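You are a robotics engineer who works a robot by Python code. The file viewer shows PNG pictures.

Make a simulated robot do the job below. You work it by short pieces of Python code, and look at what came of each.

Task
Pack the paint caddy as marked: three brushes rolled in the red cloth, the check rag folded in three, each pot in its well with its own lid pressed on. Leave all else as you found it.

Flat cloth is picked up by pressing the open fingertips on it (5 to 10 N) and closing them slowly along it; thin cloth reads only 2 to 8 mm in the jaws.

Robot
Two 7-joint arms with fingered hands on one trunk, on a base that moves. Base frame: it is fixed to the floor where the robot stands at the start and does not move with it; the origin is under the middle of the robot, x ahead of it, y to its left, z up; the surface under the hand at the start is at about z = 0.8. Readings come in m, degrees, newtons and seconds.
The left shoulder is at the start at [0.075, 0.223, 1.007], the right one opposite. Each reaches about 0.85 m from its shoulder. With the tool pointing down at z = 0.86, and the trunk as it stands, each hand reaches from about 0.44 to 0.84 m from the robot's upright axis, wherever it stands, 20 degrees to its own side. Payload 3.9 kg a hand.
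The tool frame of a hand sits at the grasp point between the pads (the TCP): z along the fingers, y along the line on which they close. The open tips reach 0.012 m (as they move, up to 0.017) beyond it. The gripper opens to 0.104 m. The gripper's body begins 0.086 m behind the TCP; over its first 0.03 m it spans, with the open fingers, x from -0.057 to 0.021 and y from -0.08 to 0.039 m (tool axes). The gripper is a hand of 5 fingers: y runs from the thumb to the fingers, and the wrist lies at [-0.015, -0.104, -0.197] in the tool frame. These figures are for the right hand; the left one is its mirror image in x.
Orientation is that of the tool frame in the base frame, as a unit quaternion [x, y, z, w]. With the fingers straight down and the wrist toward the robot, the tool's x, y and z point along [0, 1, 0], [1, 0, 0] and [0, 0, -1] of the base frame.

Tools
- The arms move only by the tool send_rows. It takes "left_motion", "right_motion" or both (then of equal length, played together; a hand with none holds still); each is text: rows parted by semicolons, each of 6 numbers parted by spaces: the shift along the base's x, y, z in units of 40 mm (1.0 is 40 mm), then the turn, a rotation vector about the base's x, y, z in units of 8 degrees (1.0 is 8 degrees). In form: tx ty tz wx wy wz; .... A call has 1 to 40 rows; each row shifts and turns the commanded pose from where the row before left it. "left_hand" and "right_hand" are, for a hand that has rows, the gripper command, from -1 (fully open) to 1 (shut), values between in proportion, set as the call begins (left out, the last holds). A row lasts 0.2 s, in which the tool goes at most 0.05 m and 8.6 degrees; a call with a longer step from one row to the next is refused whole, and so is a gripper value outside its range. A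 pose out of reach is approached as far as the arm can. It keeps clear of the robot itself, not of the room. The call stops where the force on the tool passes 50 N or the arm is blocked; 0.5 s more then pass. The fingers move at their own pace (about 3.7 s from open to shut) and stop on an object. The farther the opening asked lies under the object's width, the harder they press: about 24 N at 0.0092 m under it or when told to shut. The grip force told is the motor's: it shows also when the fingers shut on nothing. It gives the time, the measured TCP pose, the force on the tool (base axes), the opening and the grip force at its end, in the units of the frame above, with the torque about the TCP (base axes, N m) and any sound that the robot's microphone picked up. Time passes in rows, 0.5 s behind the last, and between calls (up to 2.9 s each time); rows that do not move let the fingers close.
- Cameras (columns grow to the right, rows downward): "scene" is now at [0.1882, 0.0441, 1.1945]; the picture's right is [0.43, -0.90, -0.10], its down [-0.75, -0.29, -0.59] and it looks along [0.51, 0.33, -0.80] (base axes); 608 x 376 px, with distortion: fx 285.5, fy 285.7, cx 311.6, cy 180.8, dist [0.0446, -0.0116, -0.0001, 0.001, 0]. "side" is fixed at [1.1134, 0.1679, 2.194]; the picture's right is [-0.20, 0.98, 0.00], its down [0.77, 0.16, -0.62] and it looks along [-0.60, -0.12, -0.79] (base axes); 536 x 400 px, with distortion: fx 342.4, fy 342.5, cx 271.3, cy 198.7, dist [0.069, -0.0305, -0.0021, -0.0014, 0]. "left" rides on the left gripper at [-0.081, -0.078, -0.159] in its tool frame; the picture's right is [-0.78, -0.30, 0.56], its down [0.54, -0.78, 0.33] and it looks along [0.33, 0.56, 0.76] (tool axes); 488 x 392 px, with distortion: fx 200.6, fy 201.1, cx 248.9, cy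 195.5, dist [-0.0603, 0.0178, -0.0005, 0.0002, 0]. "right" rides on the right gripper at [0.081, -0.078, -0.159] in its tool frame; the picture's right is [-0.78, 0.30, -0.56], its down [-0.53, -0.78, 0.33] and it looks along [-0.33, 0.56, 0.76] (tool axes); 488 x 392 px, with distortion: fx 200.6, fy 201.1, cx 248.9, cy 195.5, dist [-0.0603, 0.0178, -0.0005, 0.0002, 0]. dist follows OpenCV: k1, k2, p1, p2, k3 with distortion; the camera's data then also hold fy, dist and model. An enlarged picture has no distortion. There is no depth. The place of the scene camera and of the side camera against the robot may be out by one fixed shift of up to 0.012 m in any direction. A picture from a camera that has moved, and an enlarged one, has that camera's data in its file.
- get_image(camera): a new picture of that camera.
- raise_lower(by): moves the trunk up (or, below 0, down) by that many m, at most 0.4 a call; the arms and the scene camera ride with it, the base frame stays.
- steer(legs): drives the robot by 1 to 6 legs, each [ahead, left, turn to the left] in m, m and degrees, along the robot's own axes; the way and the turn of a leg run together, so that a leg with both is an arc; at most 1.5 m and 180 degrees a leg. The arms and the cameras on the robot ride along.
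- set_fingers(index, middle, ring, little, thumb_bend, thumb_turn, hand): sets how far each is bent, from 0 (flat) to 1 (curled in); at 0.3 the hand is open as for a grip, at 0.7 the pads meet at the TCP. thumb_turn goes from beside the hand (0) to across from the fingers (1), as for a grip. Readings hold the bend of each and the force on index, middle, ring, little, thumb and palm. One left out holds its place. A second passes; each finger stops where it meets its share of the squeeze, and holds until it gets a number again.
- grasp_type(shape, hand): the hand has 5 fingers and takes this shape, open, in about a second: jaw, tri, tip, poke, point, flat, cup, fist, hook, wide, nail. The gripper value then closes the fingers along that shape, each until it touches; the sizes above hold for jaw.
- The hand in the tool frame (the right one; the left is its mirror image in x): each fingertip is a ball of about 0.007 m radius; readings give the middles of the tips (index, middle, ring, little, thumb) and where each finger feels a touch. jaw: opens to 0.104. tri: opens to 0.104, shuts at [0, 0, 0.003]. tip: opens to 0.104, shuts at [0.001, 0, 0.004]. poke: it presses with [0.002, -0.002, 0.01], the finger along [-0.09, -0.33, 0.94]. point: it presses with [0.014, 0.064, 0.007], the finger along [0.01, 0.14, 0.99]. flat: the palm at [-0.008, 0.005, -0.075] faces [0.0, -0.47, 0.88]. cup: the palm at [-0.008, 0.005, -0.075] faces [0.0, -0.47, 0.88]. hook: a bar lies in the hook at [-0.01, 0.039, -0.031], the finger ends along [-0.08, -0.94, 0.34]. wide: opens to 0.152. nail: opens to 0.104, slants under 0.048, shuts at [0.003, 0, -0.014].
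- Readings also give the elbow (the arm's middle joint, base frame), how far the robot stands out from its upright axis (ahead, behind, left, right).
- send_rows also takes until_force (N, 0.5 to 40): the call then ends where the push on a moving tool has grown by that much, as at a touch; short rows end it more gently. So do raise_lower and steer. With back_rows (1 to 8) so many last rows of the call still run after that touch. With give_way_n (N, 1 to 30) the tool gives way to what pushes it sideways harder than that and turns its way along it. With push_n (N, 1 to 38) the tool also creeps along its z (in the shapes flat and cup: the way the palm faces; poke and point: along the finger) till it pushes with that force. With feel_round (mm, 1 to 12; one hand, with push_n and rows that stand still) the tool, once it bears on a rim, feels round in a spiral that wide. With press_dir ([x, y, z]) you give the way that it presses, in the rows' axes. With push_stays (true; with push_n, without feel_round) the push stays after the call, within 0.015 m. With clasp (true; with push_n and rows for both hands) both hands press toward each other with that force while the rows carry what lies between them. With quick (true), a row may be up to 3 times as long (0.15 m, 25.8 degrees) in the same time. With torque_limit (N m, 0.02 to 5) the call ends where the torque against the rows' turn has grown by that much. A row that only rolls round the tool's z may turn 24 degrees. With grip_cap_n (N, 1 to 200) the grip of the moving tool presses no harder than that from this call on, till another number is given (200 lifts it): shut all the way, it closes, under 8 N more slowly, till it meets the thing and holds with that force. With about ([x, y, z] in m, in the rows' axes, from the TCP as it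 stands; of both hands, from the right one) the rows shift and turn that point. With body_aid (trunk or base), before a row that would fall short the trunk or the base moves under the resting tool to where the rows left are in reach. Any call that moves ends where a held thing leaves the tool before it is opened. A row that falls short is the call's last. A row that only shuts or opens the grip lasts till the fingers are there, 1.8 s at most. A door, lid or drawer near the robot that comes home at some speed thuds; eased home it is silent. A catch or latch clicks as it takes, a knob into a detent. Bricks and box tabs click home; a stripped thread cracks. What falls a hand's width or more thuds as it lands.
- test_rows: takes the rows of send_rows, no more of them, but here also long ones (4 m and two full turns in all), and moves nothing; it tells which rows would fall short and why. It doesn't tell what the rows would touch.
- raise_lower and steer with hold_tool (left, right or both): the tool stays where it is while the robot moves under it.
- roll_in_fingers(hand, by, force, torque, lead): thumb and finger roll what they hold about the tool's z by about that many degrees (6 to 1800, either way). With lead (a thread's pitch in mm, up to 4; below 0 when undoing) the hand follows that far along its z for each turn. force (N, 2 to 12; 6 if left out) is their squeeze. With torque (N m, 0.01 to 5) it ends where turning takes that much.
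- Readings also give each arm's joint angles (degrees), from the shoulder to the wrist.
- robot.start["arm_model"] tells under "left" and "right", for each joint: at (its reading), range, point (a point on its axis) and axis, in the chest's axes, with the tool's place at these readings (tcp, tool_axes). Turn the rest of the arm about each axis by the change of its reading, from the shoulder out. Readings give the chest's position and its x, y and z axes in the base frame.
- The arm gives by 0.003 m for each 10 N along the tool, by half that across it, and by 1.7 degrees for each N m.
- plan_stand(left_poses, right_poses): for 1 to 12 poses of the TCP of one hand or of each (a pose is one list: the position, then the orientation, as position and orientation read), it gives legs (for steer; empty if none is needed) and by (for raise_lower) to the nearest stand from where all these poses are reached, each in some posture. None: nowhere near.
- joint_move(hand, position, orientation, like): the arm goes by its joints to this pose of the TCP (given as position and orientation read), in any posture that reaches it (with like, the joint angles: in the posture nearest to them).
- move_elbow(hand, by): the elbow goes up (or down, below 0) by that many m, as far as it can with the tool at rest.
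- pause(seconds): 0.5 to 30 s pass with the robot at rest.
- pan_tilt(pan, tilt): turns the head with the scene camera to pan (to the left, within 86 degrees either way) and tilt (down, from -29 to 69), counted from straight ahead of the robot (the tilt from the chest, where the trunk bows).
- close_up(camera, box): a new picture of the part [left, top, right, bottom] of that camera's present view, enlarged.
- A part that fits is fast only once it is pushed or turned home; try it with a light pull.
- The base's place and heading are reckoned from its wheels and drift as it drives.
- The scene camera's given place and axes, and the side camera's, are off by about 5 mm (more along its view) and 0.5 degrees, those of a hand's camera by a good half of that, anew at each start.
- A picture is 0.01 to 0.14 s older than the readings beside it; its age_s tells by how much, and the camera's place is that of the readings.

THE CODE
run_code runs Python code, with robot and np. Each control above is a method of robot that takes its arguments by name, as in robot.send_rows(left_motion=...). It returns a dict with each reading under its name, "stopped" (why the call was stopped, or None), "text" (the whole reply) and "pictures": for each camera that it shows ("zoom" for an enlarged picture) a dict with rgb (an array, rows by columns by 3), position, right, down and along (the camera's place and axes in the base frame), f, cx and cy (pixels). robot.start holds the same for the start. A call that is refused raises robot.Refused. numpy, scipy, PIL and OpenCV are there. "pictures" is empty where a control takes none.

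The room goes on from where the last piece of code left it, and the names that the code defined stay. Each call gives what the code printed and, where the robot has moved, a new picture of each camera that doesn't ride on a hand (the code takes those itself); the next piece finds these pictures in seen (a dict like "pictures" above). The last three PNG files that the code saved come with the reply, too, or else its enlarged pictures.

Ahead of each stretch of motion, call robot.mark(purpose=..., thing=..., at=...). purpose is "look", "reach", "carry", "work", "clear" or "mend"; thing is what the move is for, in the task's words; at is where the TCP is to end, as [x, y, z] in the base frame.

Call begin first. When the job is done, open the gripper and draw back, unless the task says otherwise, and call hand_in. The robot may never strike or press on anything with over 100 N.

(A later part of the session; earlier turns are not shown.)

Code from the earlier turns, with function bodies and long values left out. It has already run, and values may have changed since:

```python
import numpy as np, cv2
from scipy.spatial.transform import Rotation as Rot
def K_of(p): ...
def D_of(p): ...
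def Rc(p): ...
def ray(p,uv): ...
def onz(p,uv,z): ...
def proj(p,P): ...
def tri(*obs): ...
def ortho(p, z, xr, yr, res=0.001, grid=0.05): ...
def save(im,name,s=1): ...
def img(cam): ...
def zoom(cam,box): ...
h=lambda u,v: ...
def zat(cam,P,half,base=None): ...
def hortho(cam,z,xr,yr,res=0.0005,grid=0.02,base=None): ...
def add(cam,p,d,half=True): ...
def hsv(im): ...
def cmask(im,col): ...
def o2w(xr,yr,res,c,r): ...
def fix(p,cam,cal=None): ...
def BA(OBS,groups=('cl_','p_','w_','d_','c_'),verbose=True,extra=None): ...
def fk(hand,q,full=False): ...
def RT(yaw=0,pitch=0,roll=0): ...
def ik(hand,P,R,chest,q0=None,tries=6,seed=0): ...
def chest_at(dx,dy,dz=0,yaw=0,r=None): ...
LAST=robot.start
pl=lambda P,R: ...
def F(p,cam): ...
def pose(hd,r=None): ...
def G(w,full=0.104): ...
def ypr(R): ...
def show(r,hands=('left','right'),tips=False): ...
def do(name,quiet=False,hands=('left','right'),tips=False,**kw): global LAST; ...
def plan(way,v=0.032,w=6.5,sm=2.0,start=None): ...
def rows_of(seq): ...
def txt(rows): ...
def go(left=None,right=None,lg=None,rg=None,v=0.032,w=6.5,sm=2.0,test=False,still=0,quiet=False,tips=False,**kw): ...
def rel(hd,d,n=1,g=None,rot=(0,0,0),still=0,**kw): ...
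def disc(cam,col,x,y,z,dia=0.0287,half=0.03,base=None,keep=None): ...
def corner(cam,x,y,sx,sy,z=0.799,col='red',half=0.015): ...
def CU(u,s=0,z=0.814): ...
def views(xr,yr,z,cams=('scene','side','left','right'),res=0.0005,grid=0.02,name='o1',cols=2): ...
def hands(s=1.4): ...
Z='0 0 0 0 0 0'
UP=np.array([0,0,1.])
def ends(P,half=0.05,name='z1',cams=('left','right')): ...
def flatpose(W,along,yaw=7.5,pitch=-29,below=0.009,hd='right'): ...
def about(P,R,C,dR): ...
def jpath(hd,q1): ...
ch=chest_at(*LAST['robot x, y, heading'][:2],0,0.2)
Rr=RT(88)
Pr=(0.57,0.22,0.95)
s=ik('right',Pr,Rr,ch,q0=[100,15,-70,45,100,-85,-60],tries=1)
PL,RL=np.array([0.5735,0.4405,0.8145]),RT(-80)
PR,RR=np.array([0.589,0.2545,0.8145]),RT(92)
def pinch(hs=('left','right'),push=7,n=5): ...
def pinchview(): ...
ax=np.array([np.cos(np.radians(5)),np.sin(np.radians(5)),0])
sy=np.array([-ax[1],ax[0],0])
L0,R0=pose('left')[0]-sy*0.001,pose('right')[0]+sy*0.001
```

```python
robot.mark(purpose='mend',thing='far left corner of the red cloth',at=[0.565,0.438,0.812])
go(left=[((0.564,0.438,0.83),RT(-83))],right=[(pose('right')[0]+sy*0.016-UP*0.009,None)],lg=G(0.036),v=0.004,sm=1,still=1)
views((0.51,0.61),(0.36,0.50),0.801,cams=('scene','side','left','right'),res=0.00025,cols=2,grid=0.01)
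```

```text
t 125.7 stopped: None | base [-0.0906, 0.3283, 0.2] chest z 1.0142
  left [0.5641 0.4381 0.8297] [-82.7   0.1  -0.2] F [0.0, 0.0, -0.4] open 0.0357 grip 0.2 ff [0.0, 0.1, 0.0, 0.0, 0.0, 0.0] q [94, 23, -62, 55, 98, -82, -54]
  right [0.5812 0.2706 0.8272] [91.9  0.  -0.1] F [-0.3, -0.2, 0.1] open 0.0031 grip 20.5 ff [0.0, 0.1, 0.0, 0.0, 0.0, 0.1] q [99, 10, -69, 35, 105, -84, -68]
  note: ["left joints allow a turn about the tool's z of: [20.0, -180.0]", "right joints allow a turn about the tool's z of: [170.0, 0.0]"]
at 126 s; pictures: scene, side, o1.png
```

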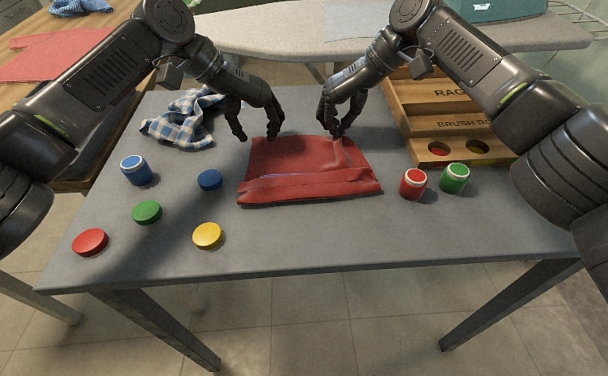

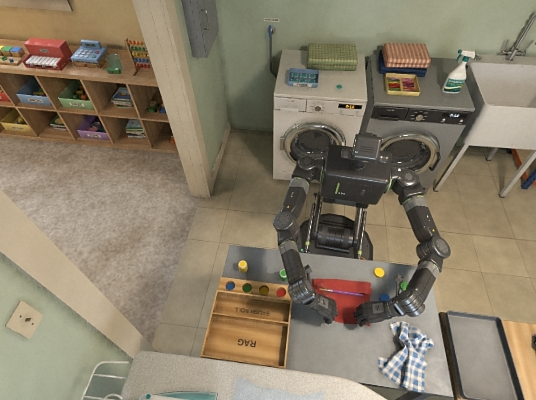

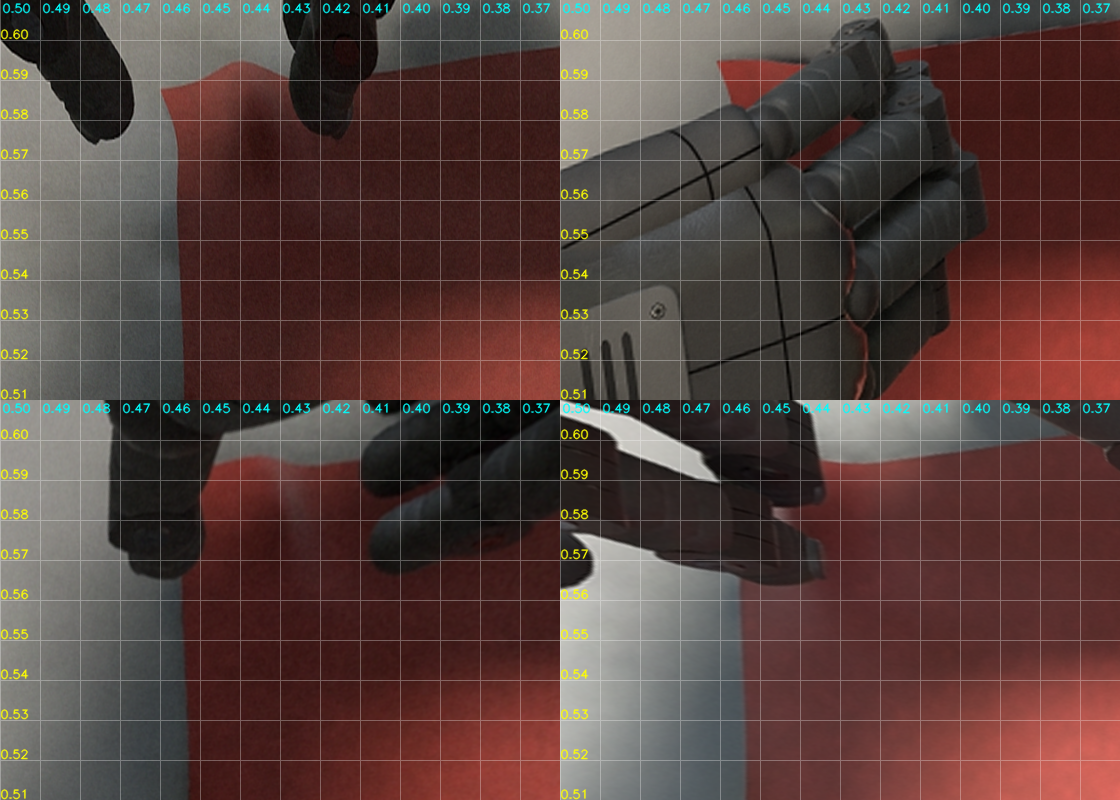

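```python
go(left=[((0.574,0.4215,0.826),None),((0.574,0.4215,0.8145),None)],v=0.008,sm=1,quiet=True)
r=do('send_rows',left_motion=';'.join([Z]*3),push_n=7,hands=['left']); print(r['left_wrist_torque'])
rel('left',-sy*0.008,n=6,g=1,push_n=7,still=1)
pinchview(); save(zat('scene',[0.55,0.35,0.81],0.12)['rgb'],'z1',2)
```

```text
t 127.9 stopped: None | base [-0.0906, 0.3283, 0.2] chest z 1.0145
  left [0.5742 0.4212 0.8124] [-82.7  -0.    0.1] F [-0.1, 0.5, 8.3] open 0.0363 grip 0.1 ff [0.1, 0.1, 0.0, 0.1, 0.3, 0.0] q [93, 19, -62, 50, 97, -80, -56]
  note: ["left joints allow a turn about the tool's z of: [20.0, -180.0]"]
[0.16, 0.02, 0.01]
t 129.8 stopped: None | base [-0.0906, 0.3283, 0.2] chest z 1.0143
  left [0.5748 0.4137 0.8133] [-82.7   0.1   0. ] F [-1.1, 1.0, 8.3] open 0.0 grip 0.0 ff [0.0, 0.0, 0.0, 0.0, 0.1, 0.0] q [93, 18, -62, 49, 97, -80, -56]
  note: ["left joints allow a turn about the tool's z of: [20.0, -170.0]"]
at 131 s; pictures: scene, side, z2.png, z1.png
```

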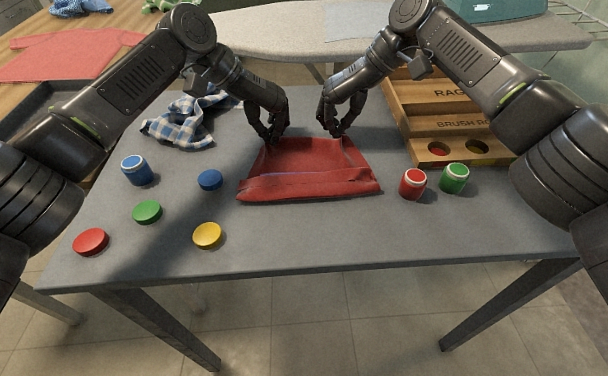

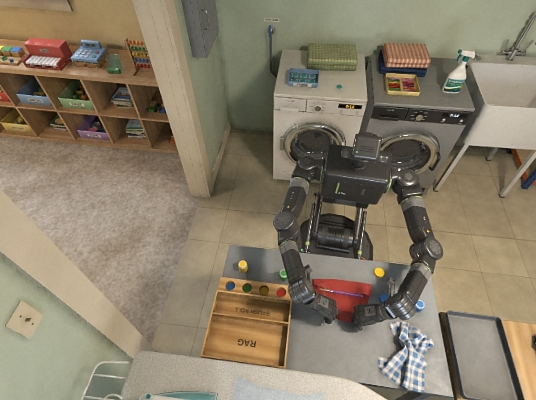

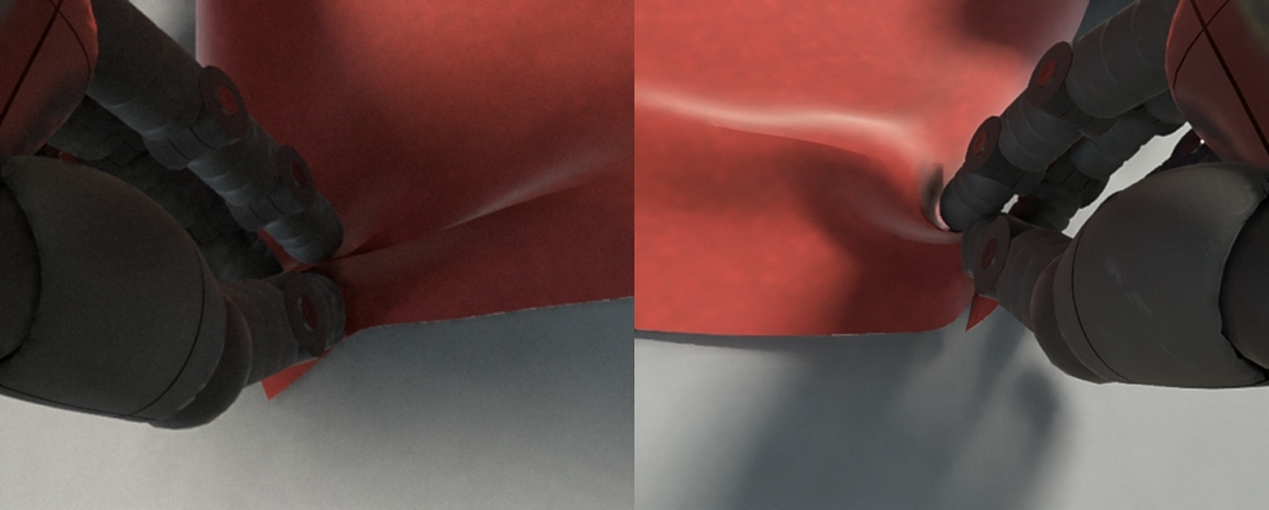

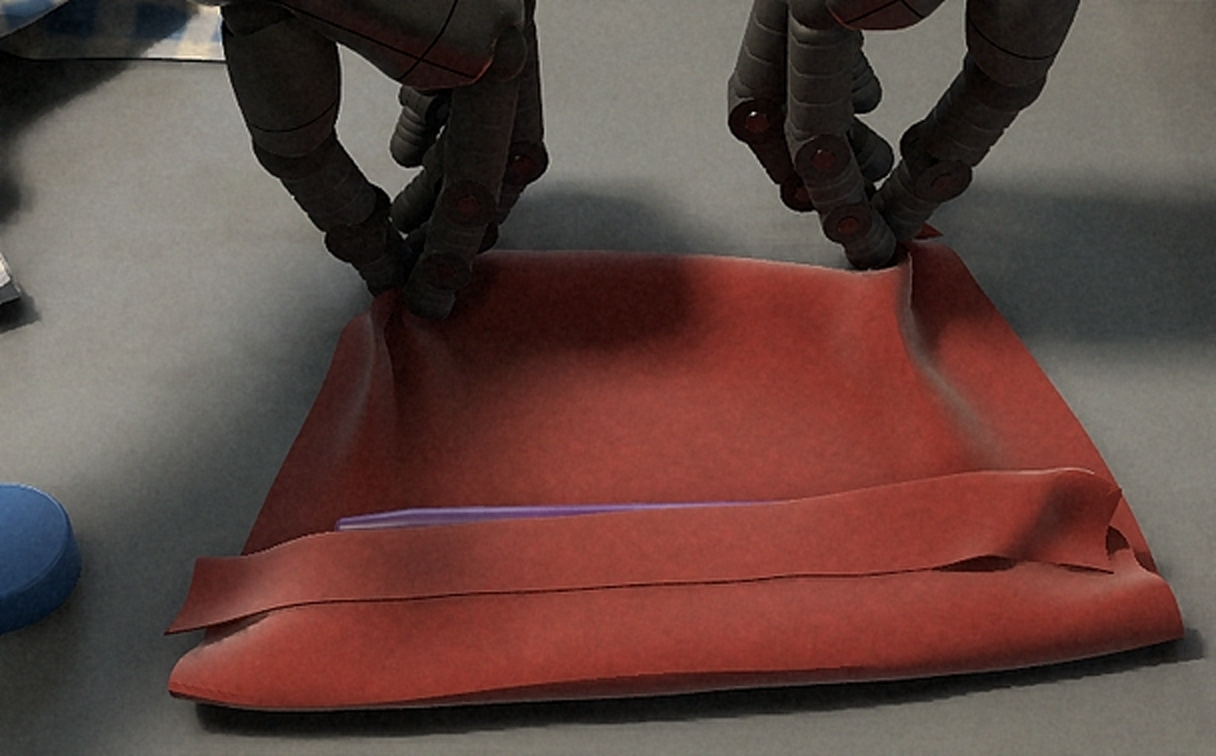

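```python
robot.mark(purpose='work',thing='wrap the red cloth round the brushes',at=[0.31,0.42,0.84])
rel('left',(0,0,0),n=1,g=1)
L0,R0=pose('left')[0],pose('right')[0]; L0[2]=R0[2]=0.813
go(left=[(L0-ax*0.008+UP*0.03+sy*0.002,None),(L0-ax*0.04+UP*0.072+sy*0.003,None)],right=[(R0-ax*0.008+UP*0.03-sy*0.002,None),(R0-ax*0.04+UP*0.072-sy*0.003,None)],v=0.012,sm=1)
hands(); save(zat('scene',[0.50,0.35,0.83],0.12)['rgb'],'z1',2)
```

```text
t 131.3 stopped: None | base [-0.0906, 0.3283, 0.2] chest z 1.0142
  left [0.575  0.4134 0.8129] [-82.7  -0.1  -0. ] F [-0.3, 0.5, 7.0] open 0.0 grip 20.0 ff [0.0, 0.0, 0.1, 0.0, 0.0, 0.0] q [93, 18, -62, 50, 97, -80, -56]
  note: ["left joints allow a turn about the tool's z of: [20.0, -170.0]"]
t 134.5 stopped: None | base [-0.0906, 0.3283, 0.2] chest z 1.0142
  left [0.534 0.413 0.881] [-82.7   0.1  -0.2] F [-0.1, -0.7, -0.4] open 0.0 grip 20.5 ff [0.1, 0.0, 0.0, 0.1, 0.0, 0.0] q [96, 24, -60, 65, 97, -85, -43]
  right [0.5415 0.2646 0.8849] [91.9  0.  -0.1] F [0.0, 0.2, 0.0] open 0.0031 grip 19.7 ff [0.1, 0.1, 0.1, 0.0, 0.1, 0.1] q [101, 19, -66, 55, 105, -86, -55]
  note: ["left joints allow a turn about the tool's z of: [40.0, -190.0]", "right joints allow a turn about the tool's z of: [190.0, -20.0]"]
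at 135 s; pictures: scene, side, h.png, z1.png
```

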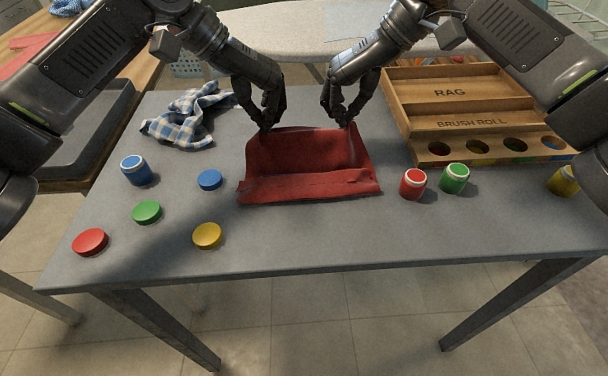

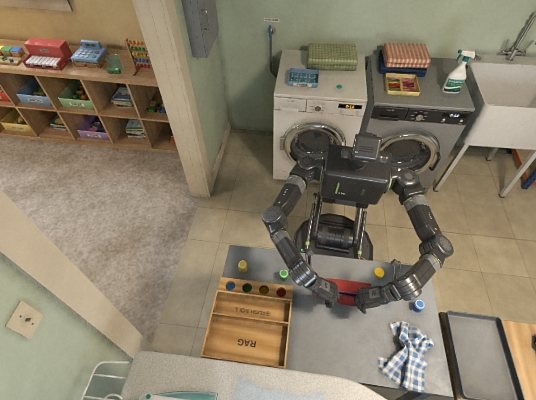

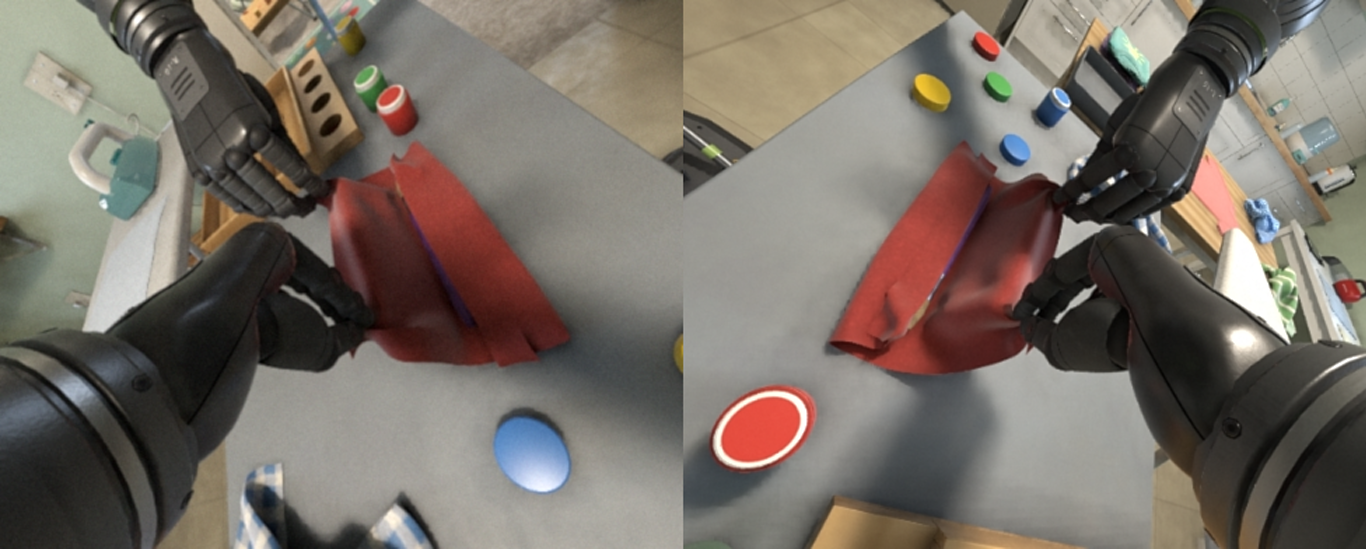

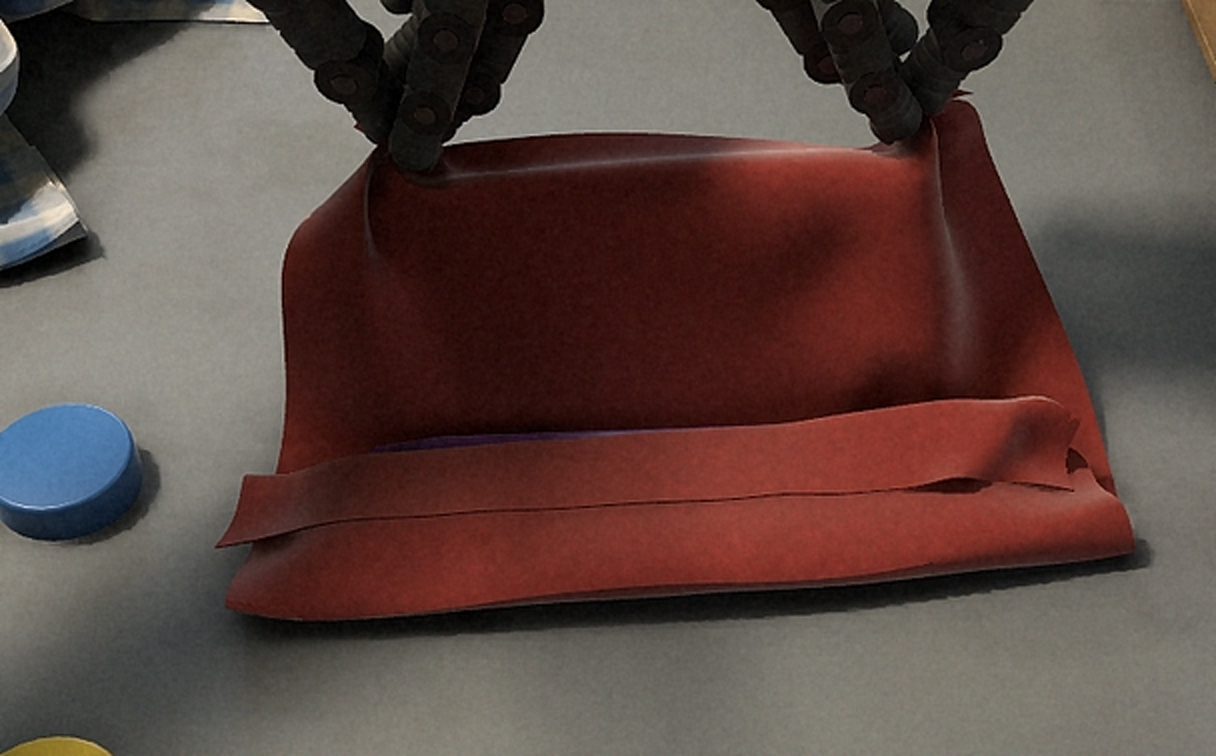

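```python
L1,R1=pose('left')[0],pose('right')[0]; L1[2]=R1[2]=0.883
go(left=[(L1-ax*0.035+UP*0.028,None),(L1-ax*0.075+UP*0.042,None)],right=[(R1-ax*0.035+UP*0.028,None),(R1-ax*0.075+UP*0.042,None)],v=0.01,sm=1)
hands(); save(zat('scene',[0.46,0.35,0.84],0.12)['rgb'],'z1',2)
save(np.hstack([zat('left',[0.44,0.44,0.81],0.045)['rgb'],zat('right',[0.455,0.23,0.81],0.045)['rgb']]),'z2',1.4)
```

```text
t 137.0 stopped: None | base [-0.0906, 0.3283, 0.2] chest z 1.0142
  left [0.4592 0.4059 0.9244] [-82.8   0.1  -0.1] F [0.0, -0.6, -0.2] open 0.0 grip 19.8 ff [0.0, 0.1, 0.1, 0.1, 0.0, 0.1] q [97, 31, -58, 86, 100, -86, -28]
  right [0.4676 0.2576 0.9247] [91.9  0.  -0.2] F [-0.1, 0.4, 0.0] open 0.0031 grip 19.6 ff [0.0, 0.0, 0.1, 0.0, 0.0, 0.0] q [102, 29, -65, 79, 108, -85, -40]
  note: ["left joints allow a turn about the tool's z of: [80.0, -220.0]", "right joints allow a turn about the tool's z of: [220.0, -60.0]"]
at 137 s; pictures: scene, side, h.png, z1.png, z2.png
```

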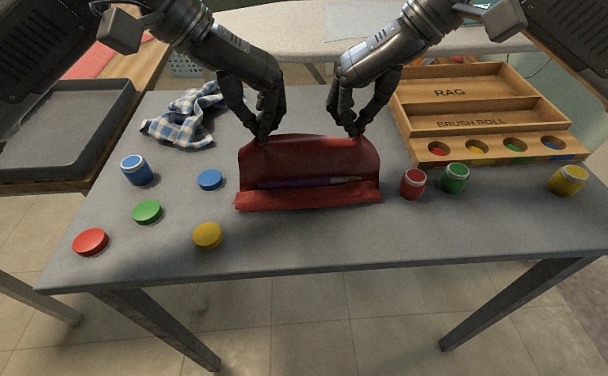

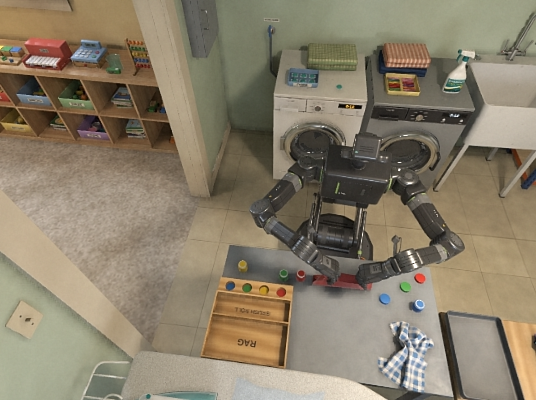

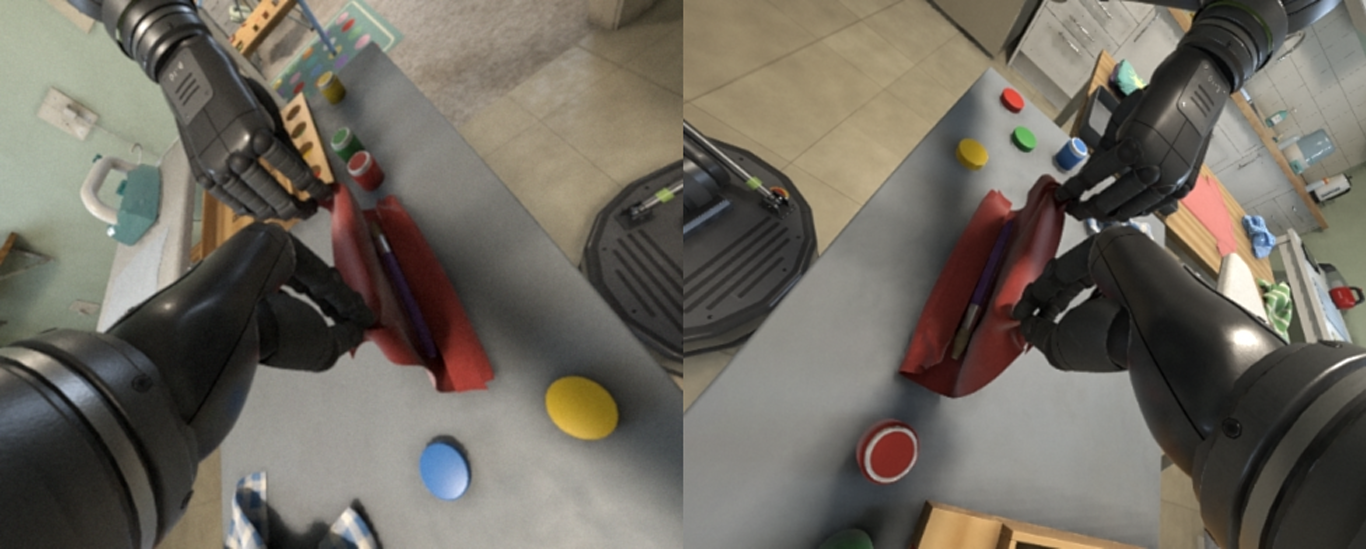

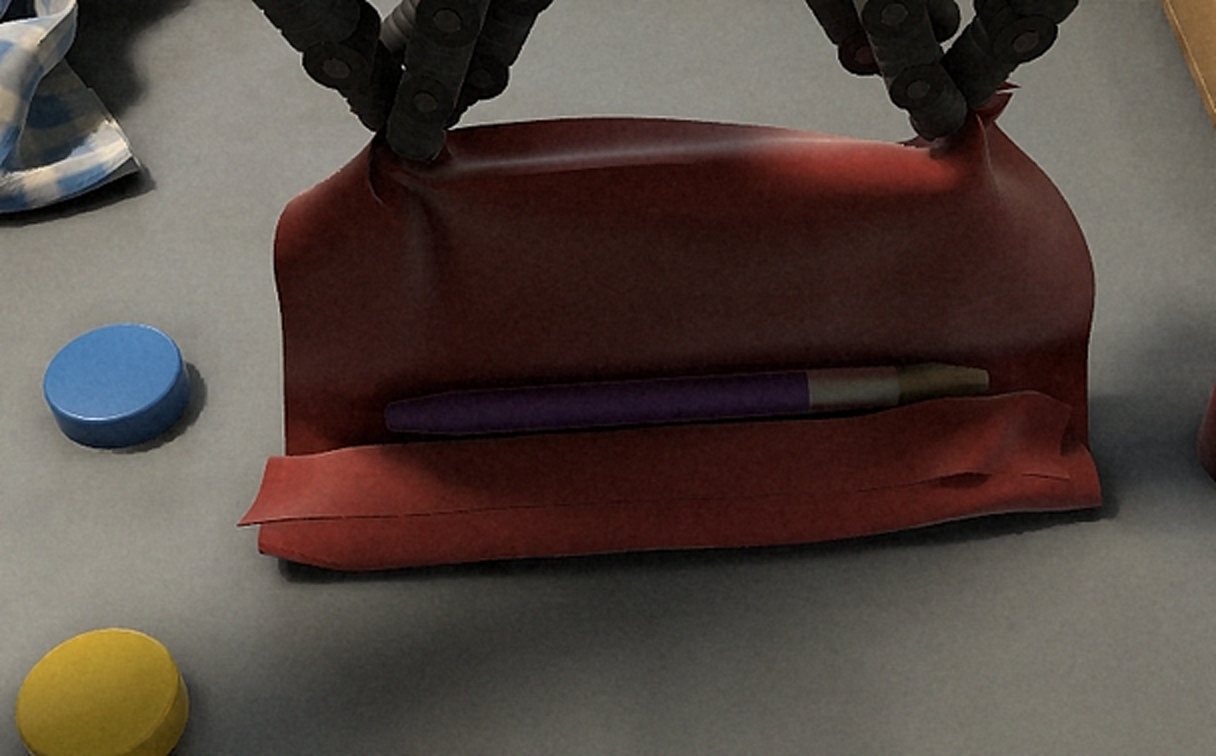

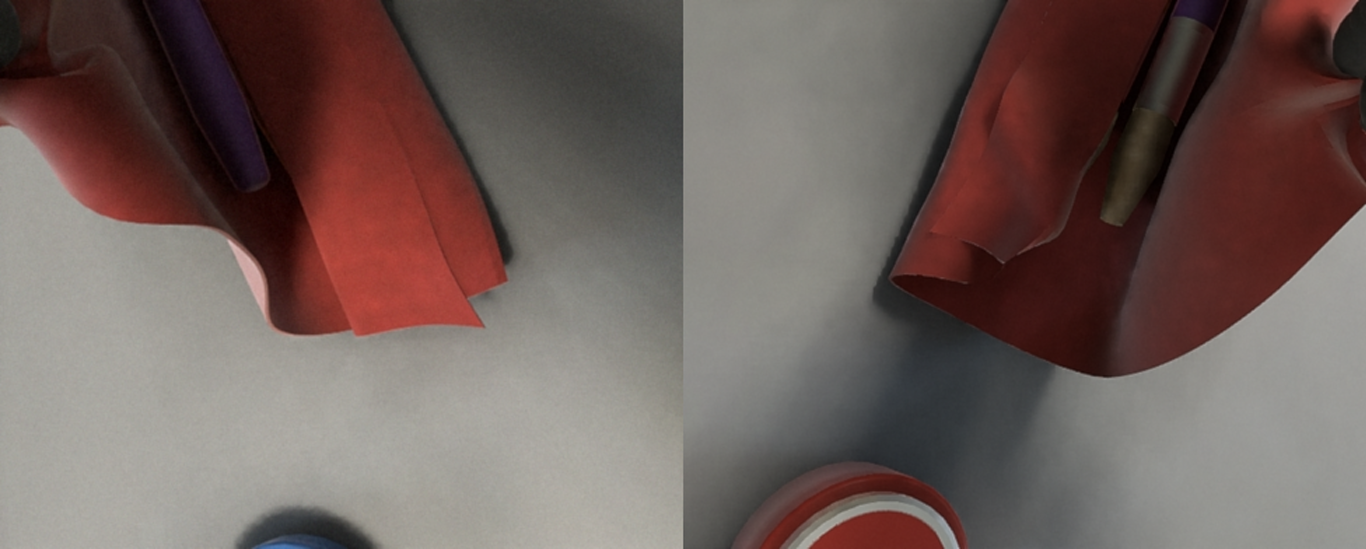

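```python
def multi(P,half,cams=('scene','left','right'),name='z1',s=1.0,grid=50):
    ps=[F(zat(c,P,half),c) for c in cams]
    for i,p in enumerate(ps):
        im=cv2.resize(p['rgb'],None,fx=2,fy=2,interpolation=cv2.INTER_CUBIC)
        im=(255*(im/255.)**0.65).astype(np.uint8); save(im,'z%d'%(i+1))
    return ps
ps=multi([[0.44,0.44,0.81],[0.46,0.24,0.81]],0.035)
```

```text
at 137 s; pictures: z1.png, z2.png, z3.png
```

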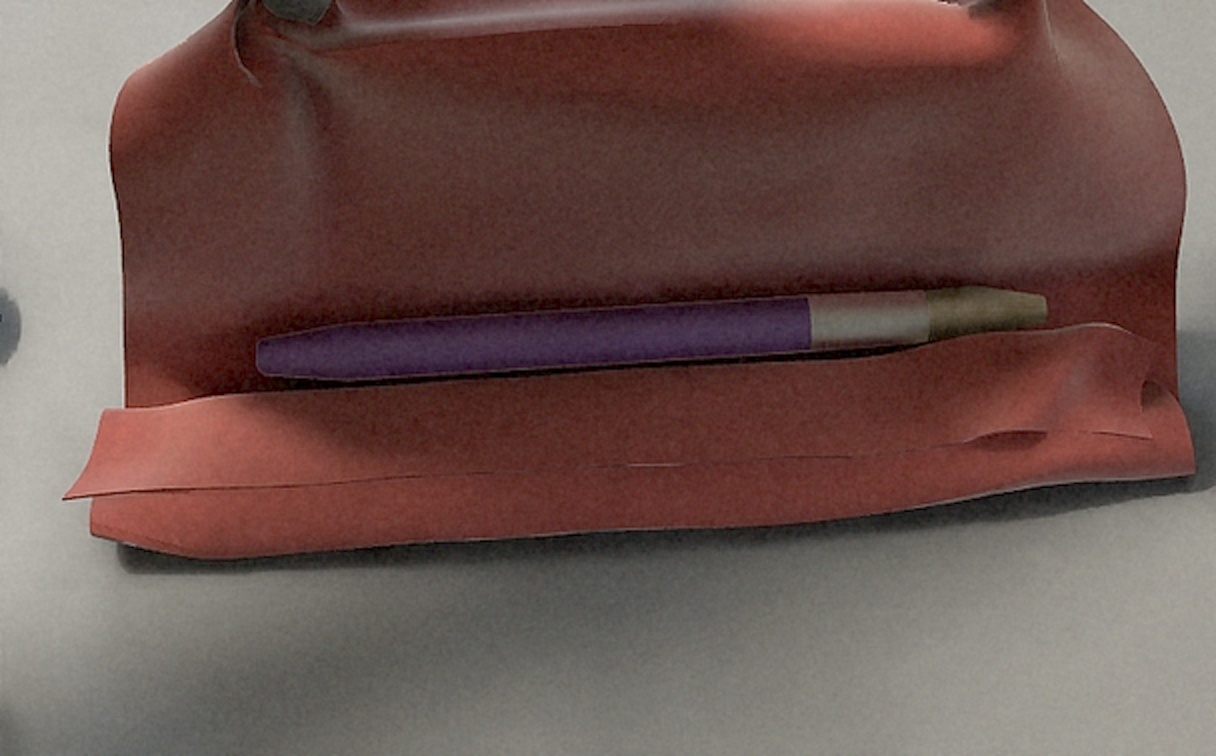

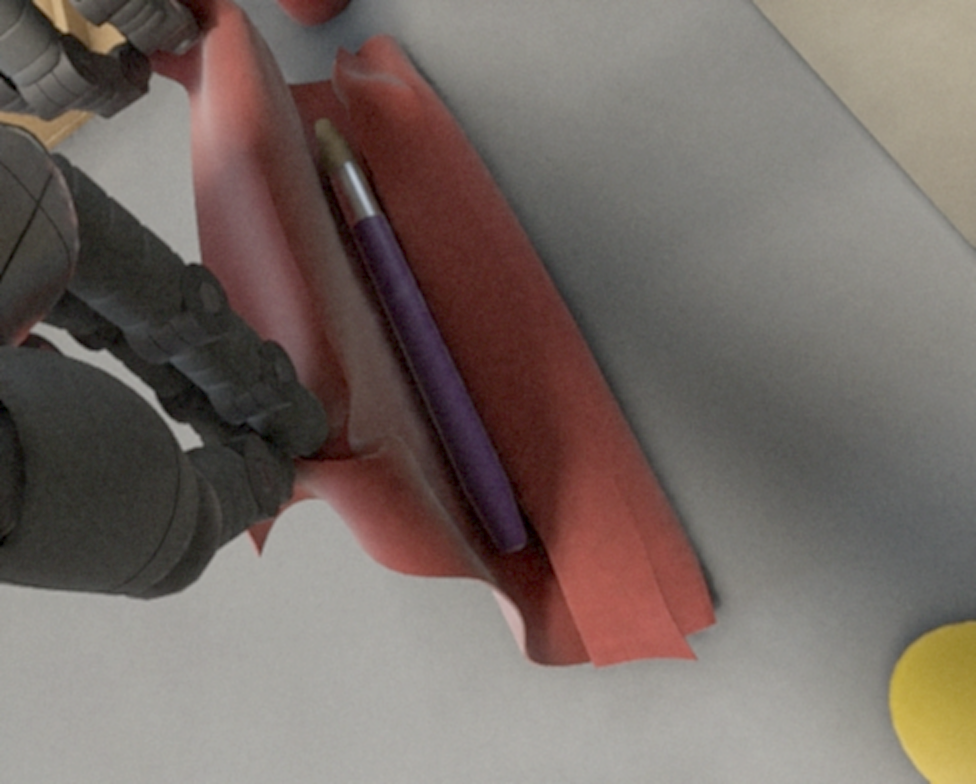

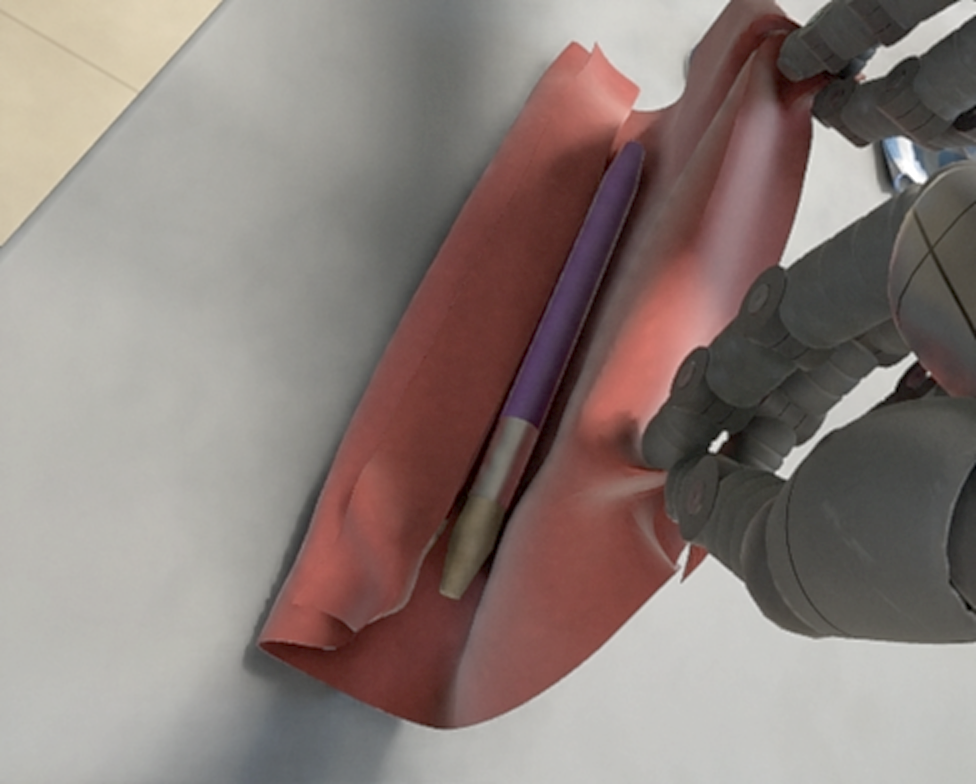

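```python
def T3(ps,**pts):
    for n,uvs in pts.items():
        print(n,tri(*[(p,h(*uv)) for p,uv in zip(ps,uvs) if uv is not None]))
T3(ps,handle=[(259,357),(513,545),(634,149)],tip=[(1045,307),(323,123),(450,594)],hemcorner=[(63,499),(697,659),(596,42)],foldcorner=[(103,409),(595,666),(639,92)],creaseR=[(1195,470),None,(259,645)],creaseL=[(91,533),(716,622),(577,41)])
```

```text
handle (array([0.443 , 0.4236, 0.8194]), [0.0021, 0.0016, 0.0012])
tip (array([0.4597, 0.2447, 0.8175]), [0.0015, 0.0008, 0.0015])
hemcorner (array([0.409 , 0.4637, 0.8117]), [0.0022, 0.0016, 0.0017])
foldcorner (array([0.435 , 0.4592, 0.8104]), [0.0021, 0.0018, 0.0012])
creaseR (array([0.4242, 0.2134, 0.8002]), [0.0013, 0.0013])
creaseL (array([0.4014, 0.4567, 0.8111]), [0.0029, 0.0018, 0.0031])
at 137 s; pictures: none, as the robot has not moved
```

```python
L2,R2=pose('left')[0],pose('right')[0]
def both(ds,base=None,**kw):
    Lb,Rb=base or (L2,R2)
    return go(left=[(Lb+ax*a+UP*b_,None) for a,b_ in ds],right=[(Rb+ax*a+UP*b_,None) for a,b_ in ds],**kw)
both([(-0.03,-0.002),(-0.06,-0.011),(-0.088,-0.029)],v=0.01,sm=1)
hands(); save(zat('scene',[0.42,0.35,0.83],0.12)['rgb'],'z1',2)
save(np.hstack([zat('left',[0.43,0.44,0.81],0.05)['rgb'],zat('right',[0.445,0.23,0.81],0.05)['rgb']]),'z2',1.4)
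```

```text
t 139.9 stopped: None | base [-0.0906, 0.3283, 0.2] chest z 1.0141
  left [0.3719 0.3982 0.8956] [-82.8   0.1  -0.2] F [0.1, -0.6, -0.1] open 0.0 grip 19.6 ff [0.1, 0.1, 0.1, 0.1, 0.0, 0.0] q [92, 39, -58, 109, 99, -80, -14]
  right [0.3793 0.2503 0.8958] [91.9  0.  -0.1] F [0.1, 0.1, 0.1] open 0.0031 grip 20.1 ff [0.0, 0.0, 0.0, 0.1, 0.0, 0.0] q [97, 41, -65, 104, 108, -78, -28]
  note: ["left joints allow a turn about the tool's z of: [150.0, -210.0]", "right joints allow a turn about the tool's z of: [220.0, -140.0]"]
at 140 s; pictures: scene, side, h.png, z1.png, z2.png
```

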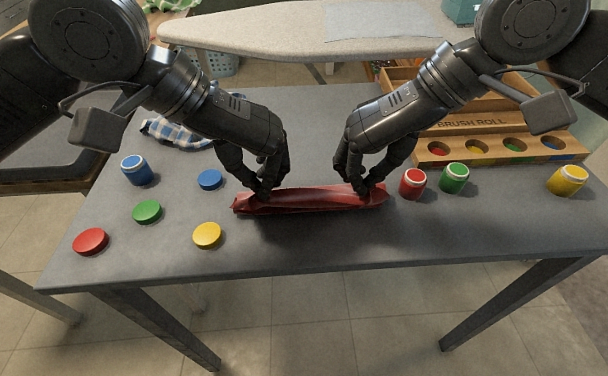

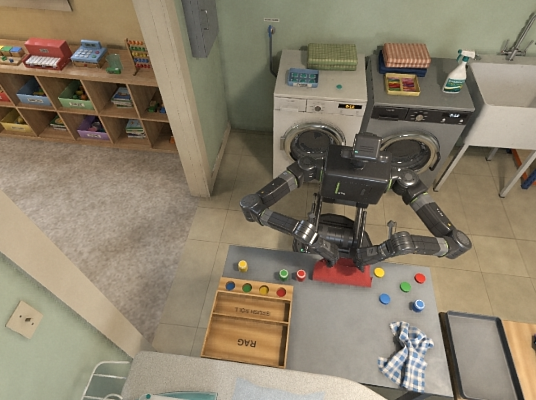

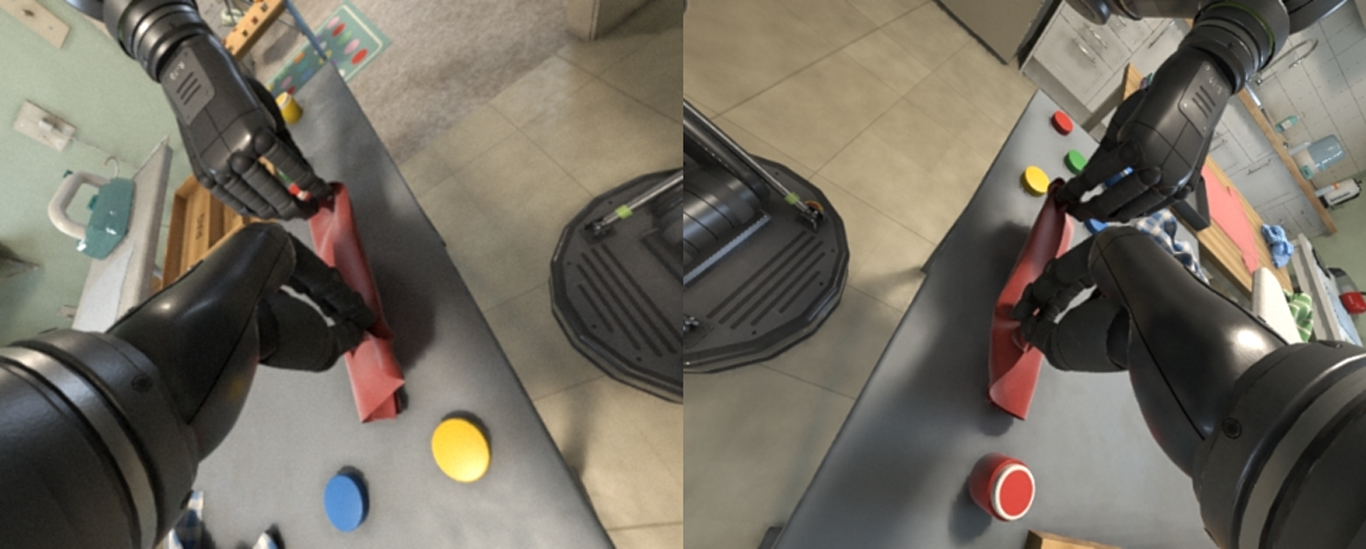

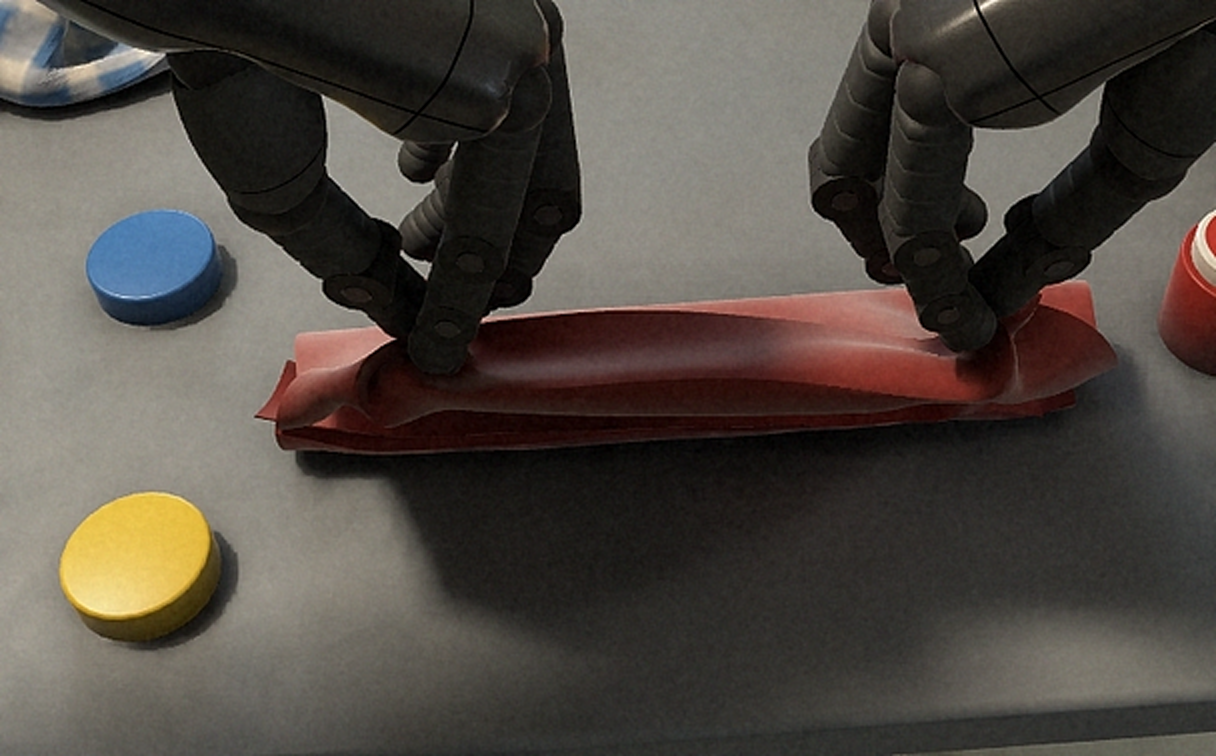

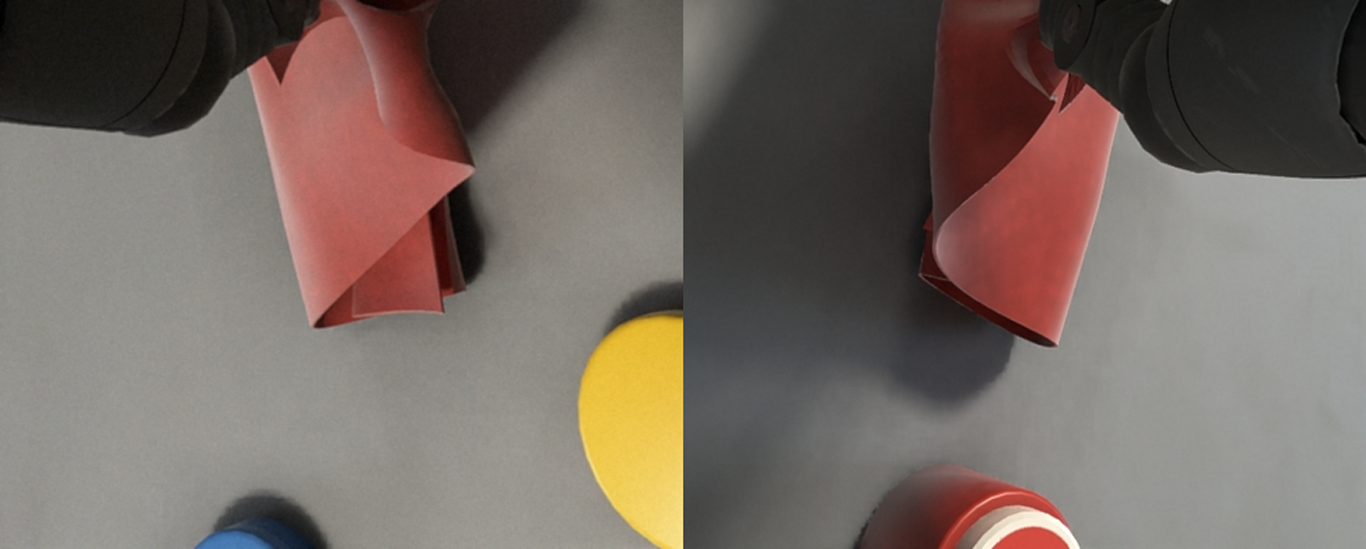

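```python
L3,R3=pose('left'),pose('right')
tl=lambda a:Rot.from_rotvec(sy*np.radians(a))
wl=[(L3[0]-ax*0.02-UP*0.03,tl(-10)*L3[1]),(L3[0]-ax*0.03-UP*0.07,tl(-22)*L3[1])]
wr=[(R3[0]-ax*0.02-UP*0.03,tl(-10)*R3[1]),(R3[0]-ax*0.03-UP*0.07,tl(-22)*R3[1])]
t=go(left=wl,right=wr,v=0.01,sm=1,test=True)
if 'every row' in t:
    go(left=wl,right=wr,v=0.01,sm=1)
    hands(); save(zat('scene',[0.39,0.34,0.81],0.12)['rgb'],'z1',2); save(zat('side',[0.39,0.34,0.81],0.13)['rgb'],'z2',2)
```

```text
9 rows: every row is in reach
left fingertips at the last pose, as now bent (base frame): [[0.336, 0.393, 0.819], [0.354, 0.389, 0.823], [0.367, 0.399, 0.835], [0.377, 0.399, 0.853], [0.346, 0.4, 0.826]]
right fingertips at the last pose, as now bent (base frame): [[0.345, 0.259, 0.82], [0.361, 0.262, 0.828], [0.376, 0.256, 0.836], [0.385, 0.258, 0.854], [0.351, 0.252, 0.827]]
t 142.2 stopped: None | base [-0.0906, 0.3283, 0.2] chest z 1.0147
  left [0.342  0.3957 0.8264] [-82.9  -0.9  21.9] F [0.2, -0.2, 0.0] open 0.0 grip 20.3 ff [0.0, 0.0, 0.0, 0.0, 0.0, 0.1] q [81, 47, -64, 133, 68, -68, -7]
  right [0.3492 0.2475 0.8255] [ 92.1  -1.  -22.1] F [-0.3, 0.5, 0.2] open 0.0025 grip 20.0 ff [0.1, 0.0, 0.0, 0.0, 0.0, 0.0] q [86, 52, -69, 129, 80, -60, -24]
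  note: ["left joints allow a turn about the tool's z of: [200.0, -40.0]", "right joints allow a turn about the tool's z of: [50.0, -190.0]"]
at 142 s; pictures: scene, side, h.png, z1.png, z2.png
```

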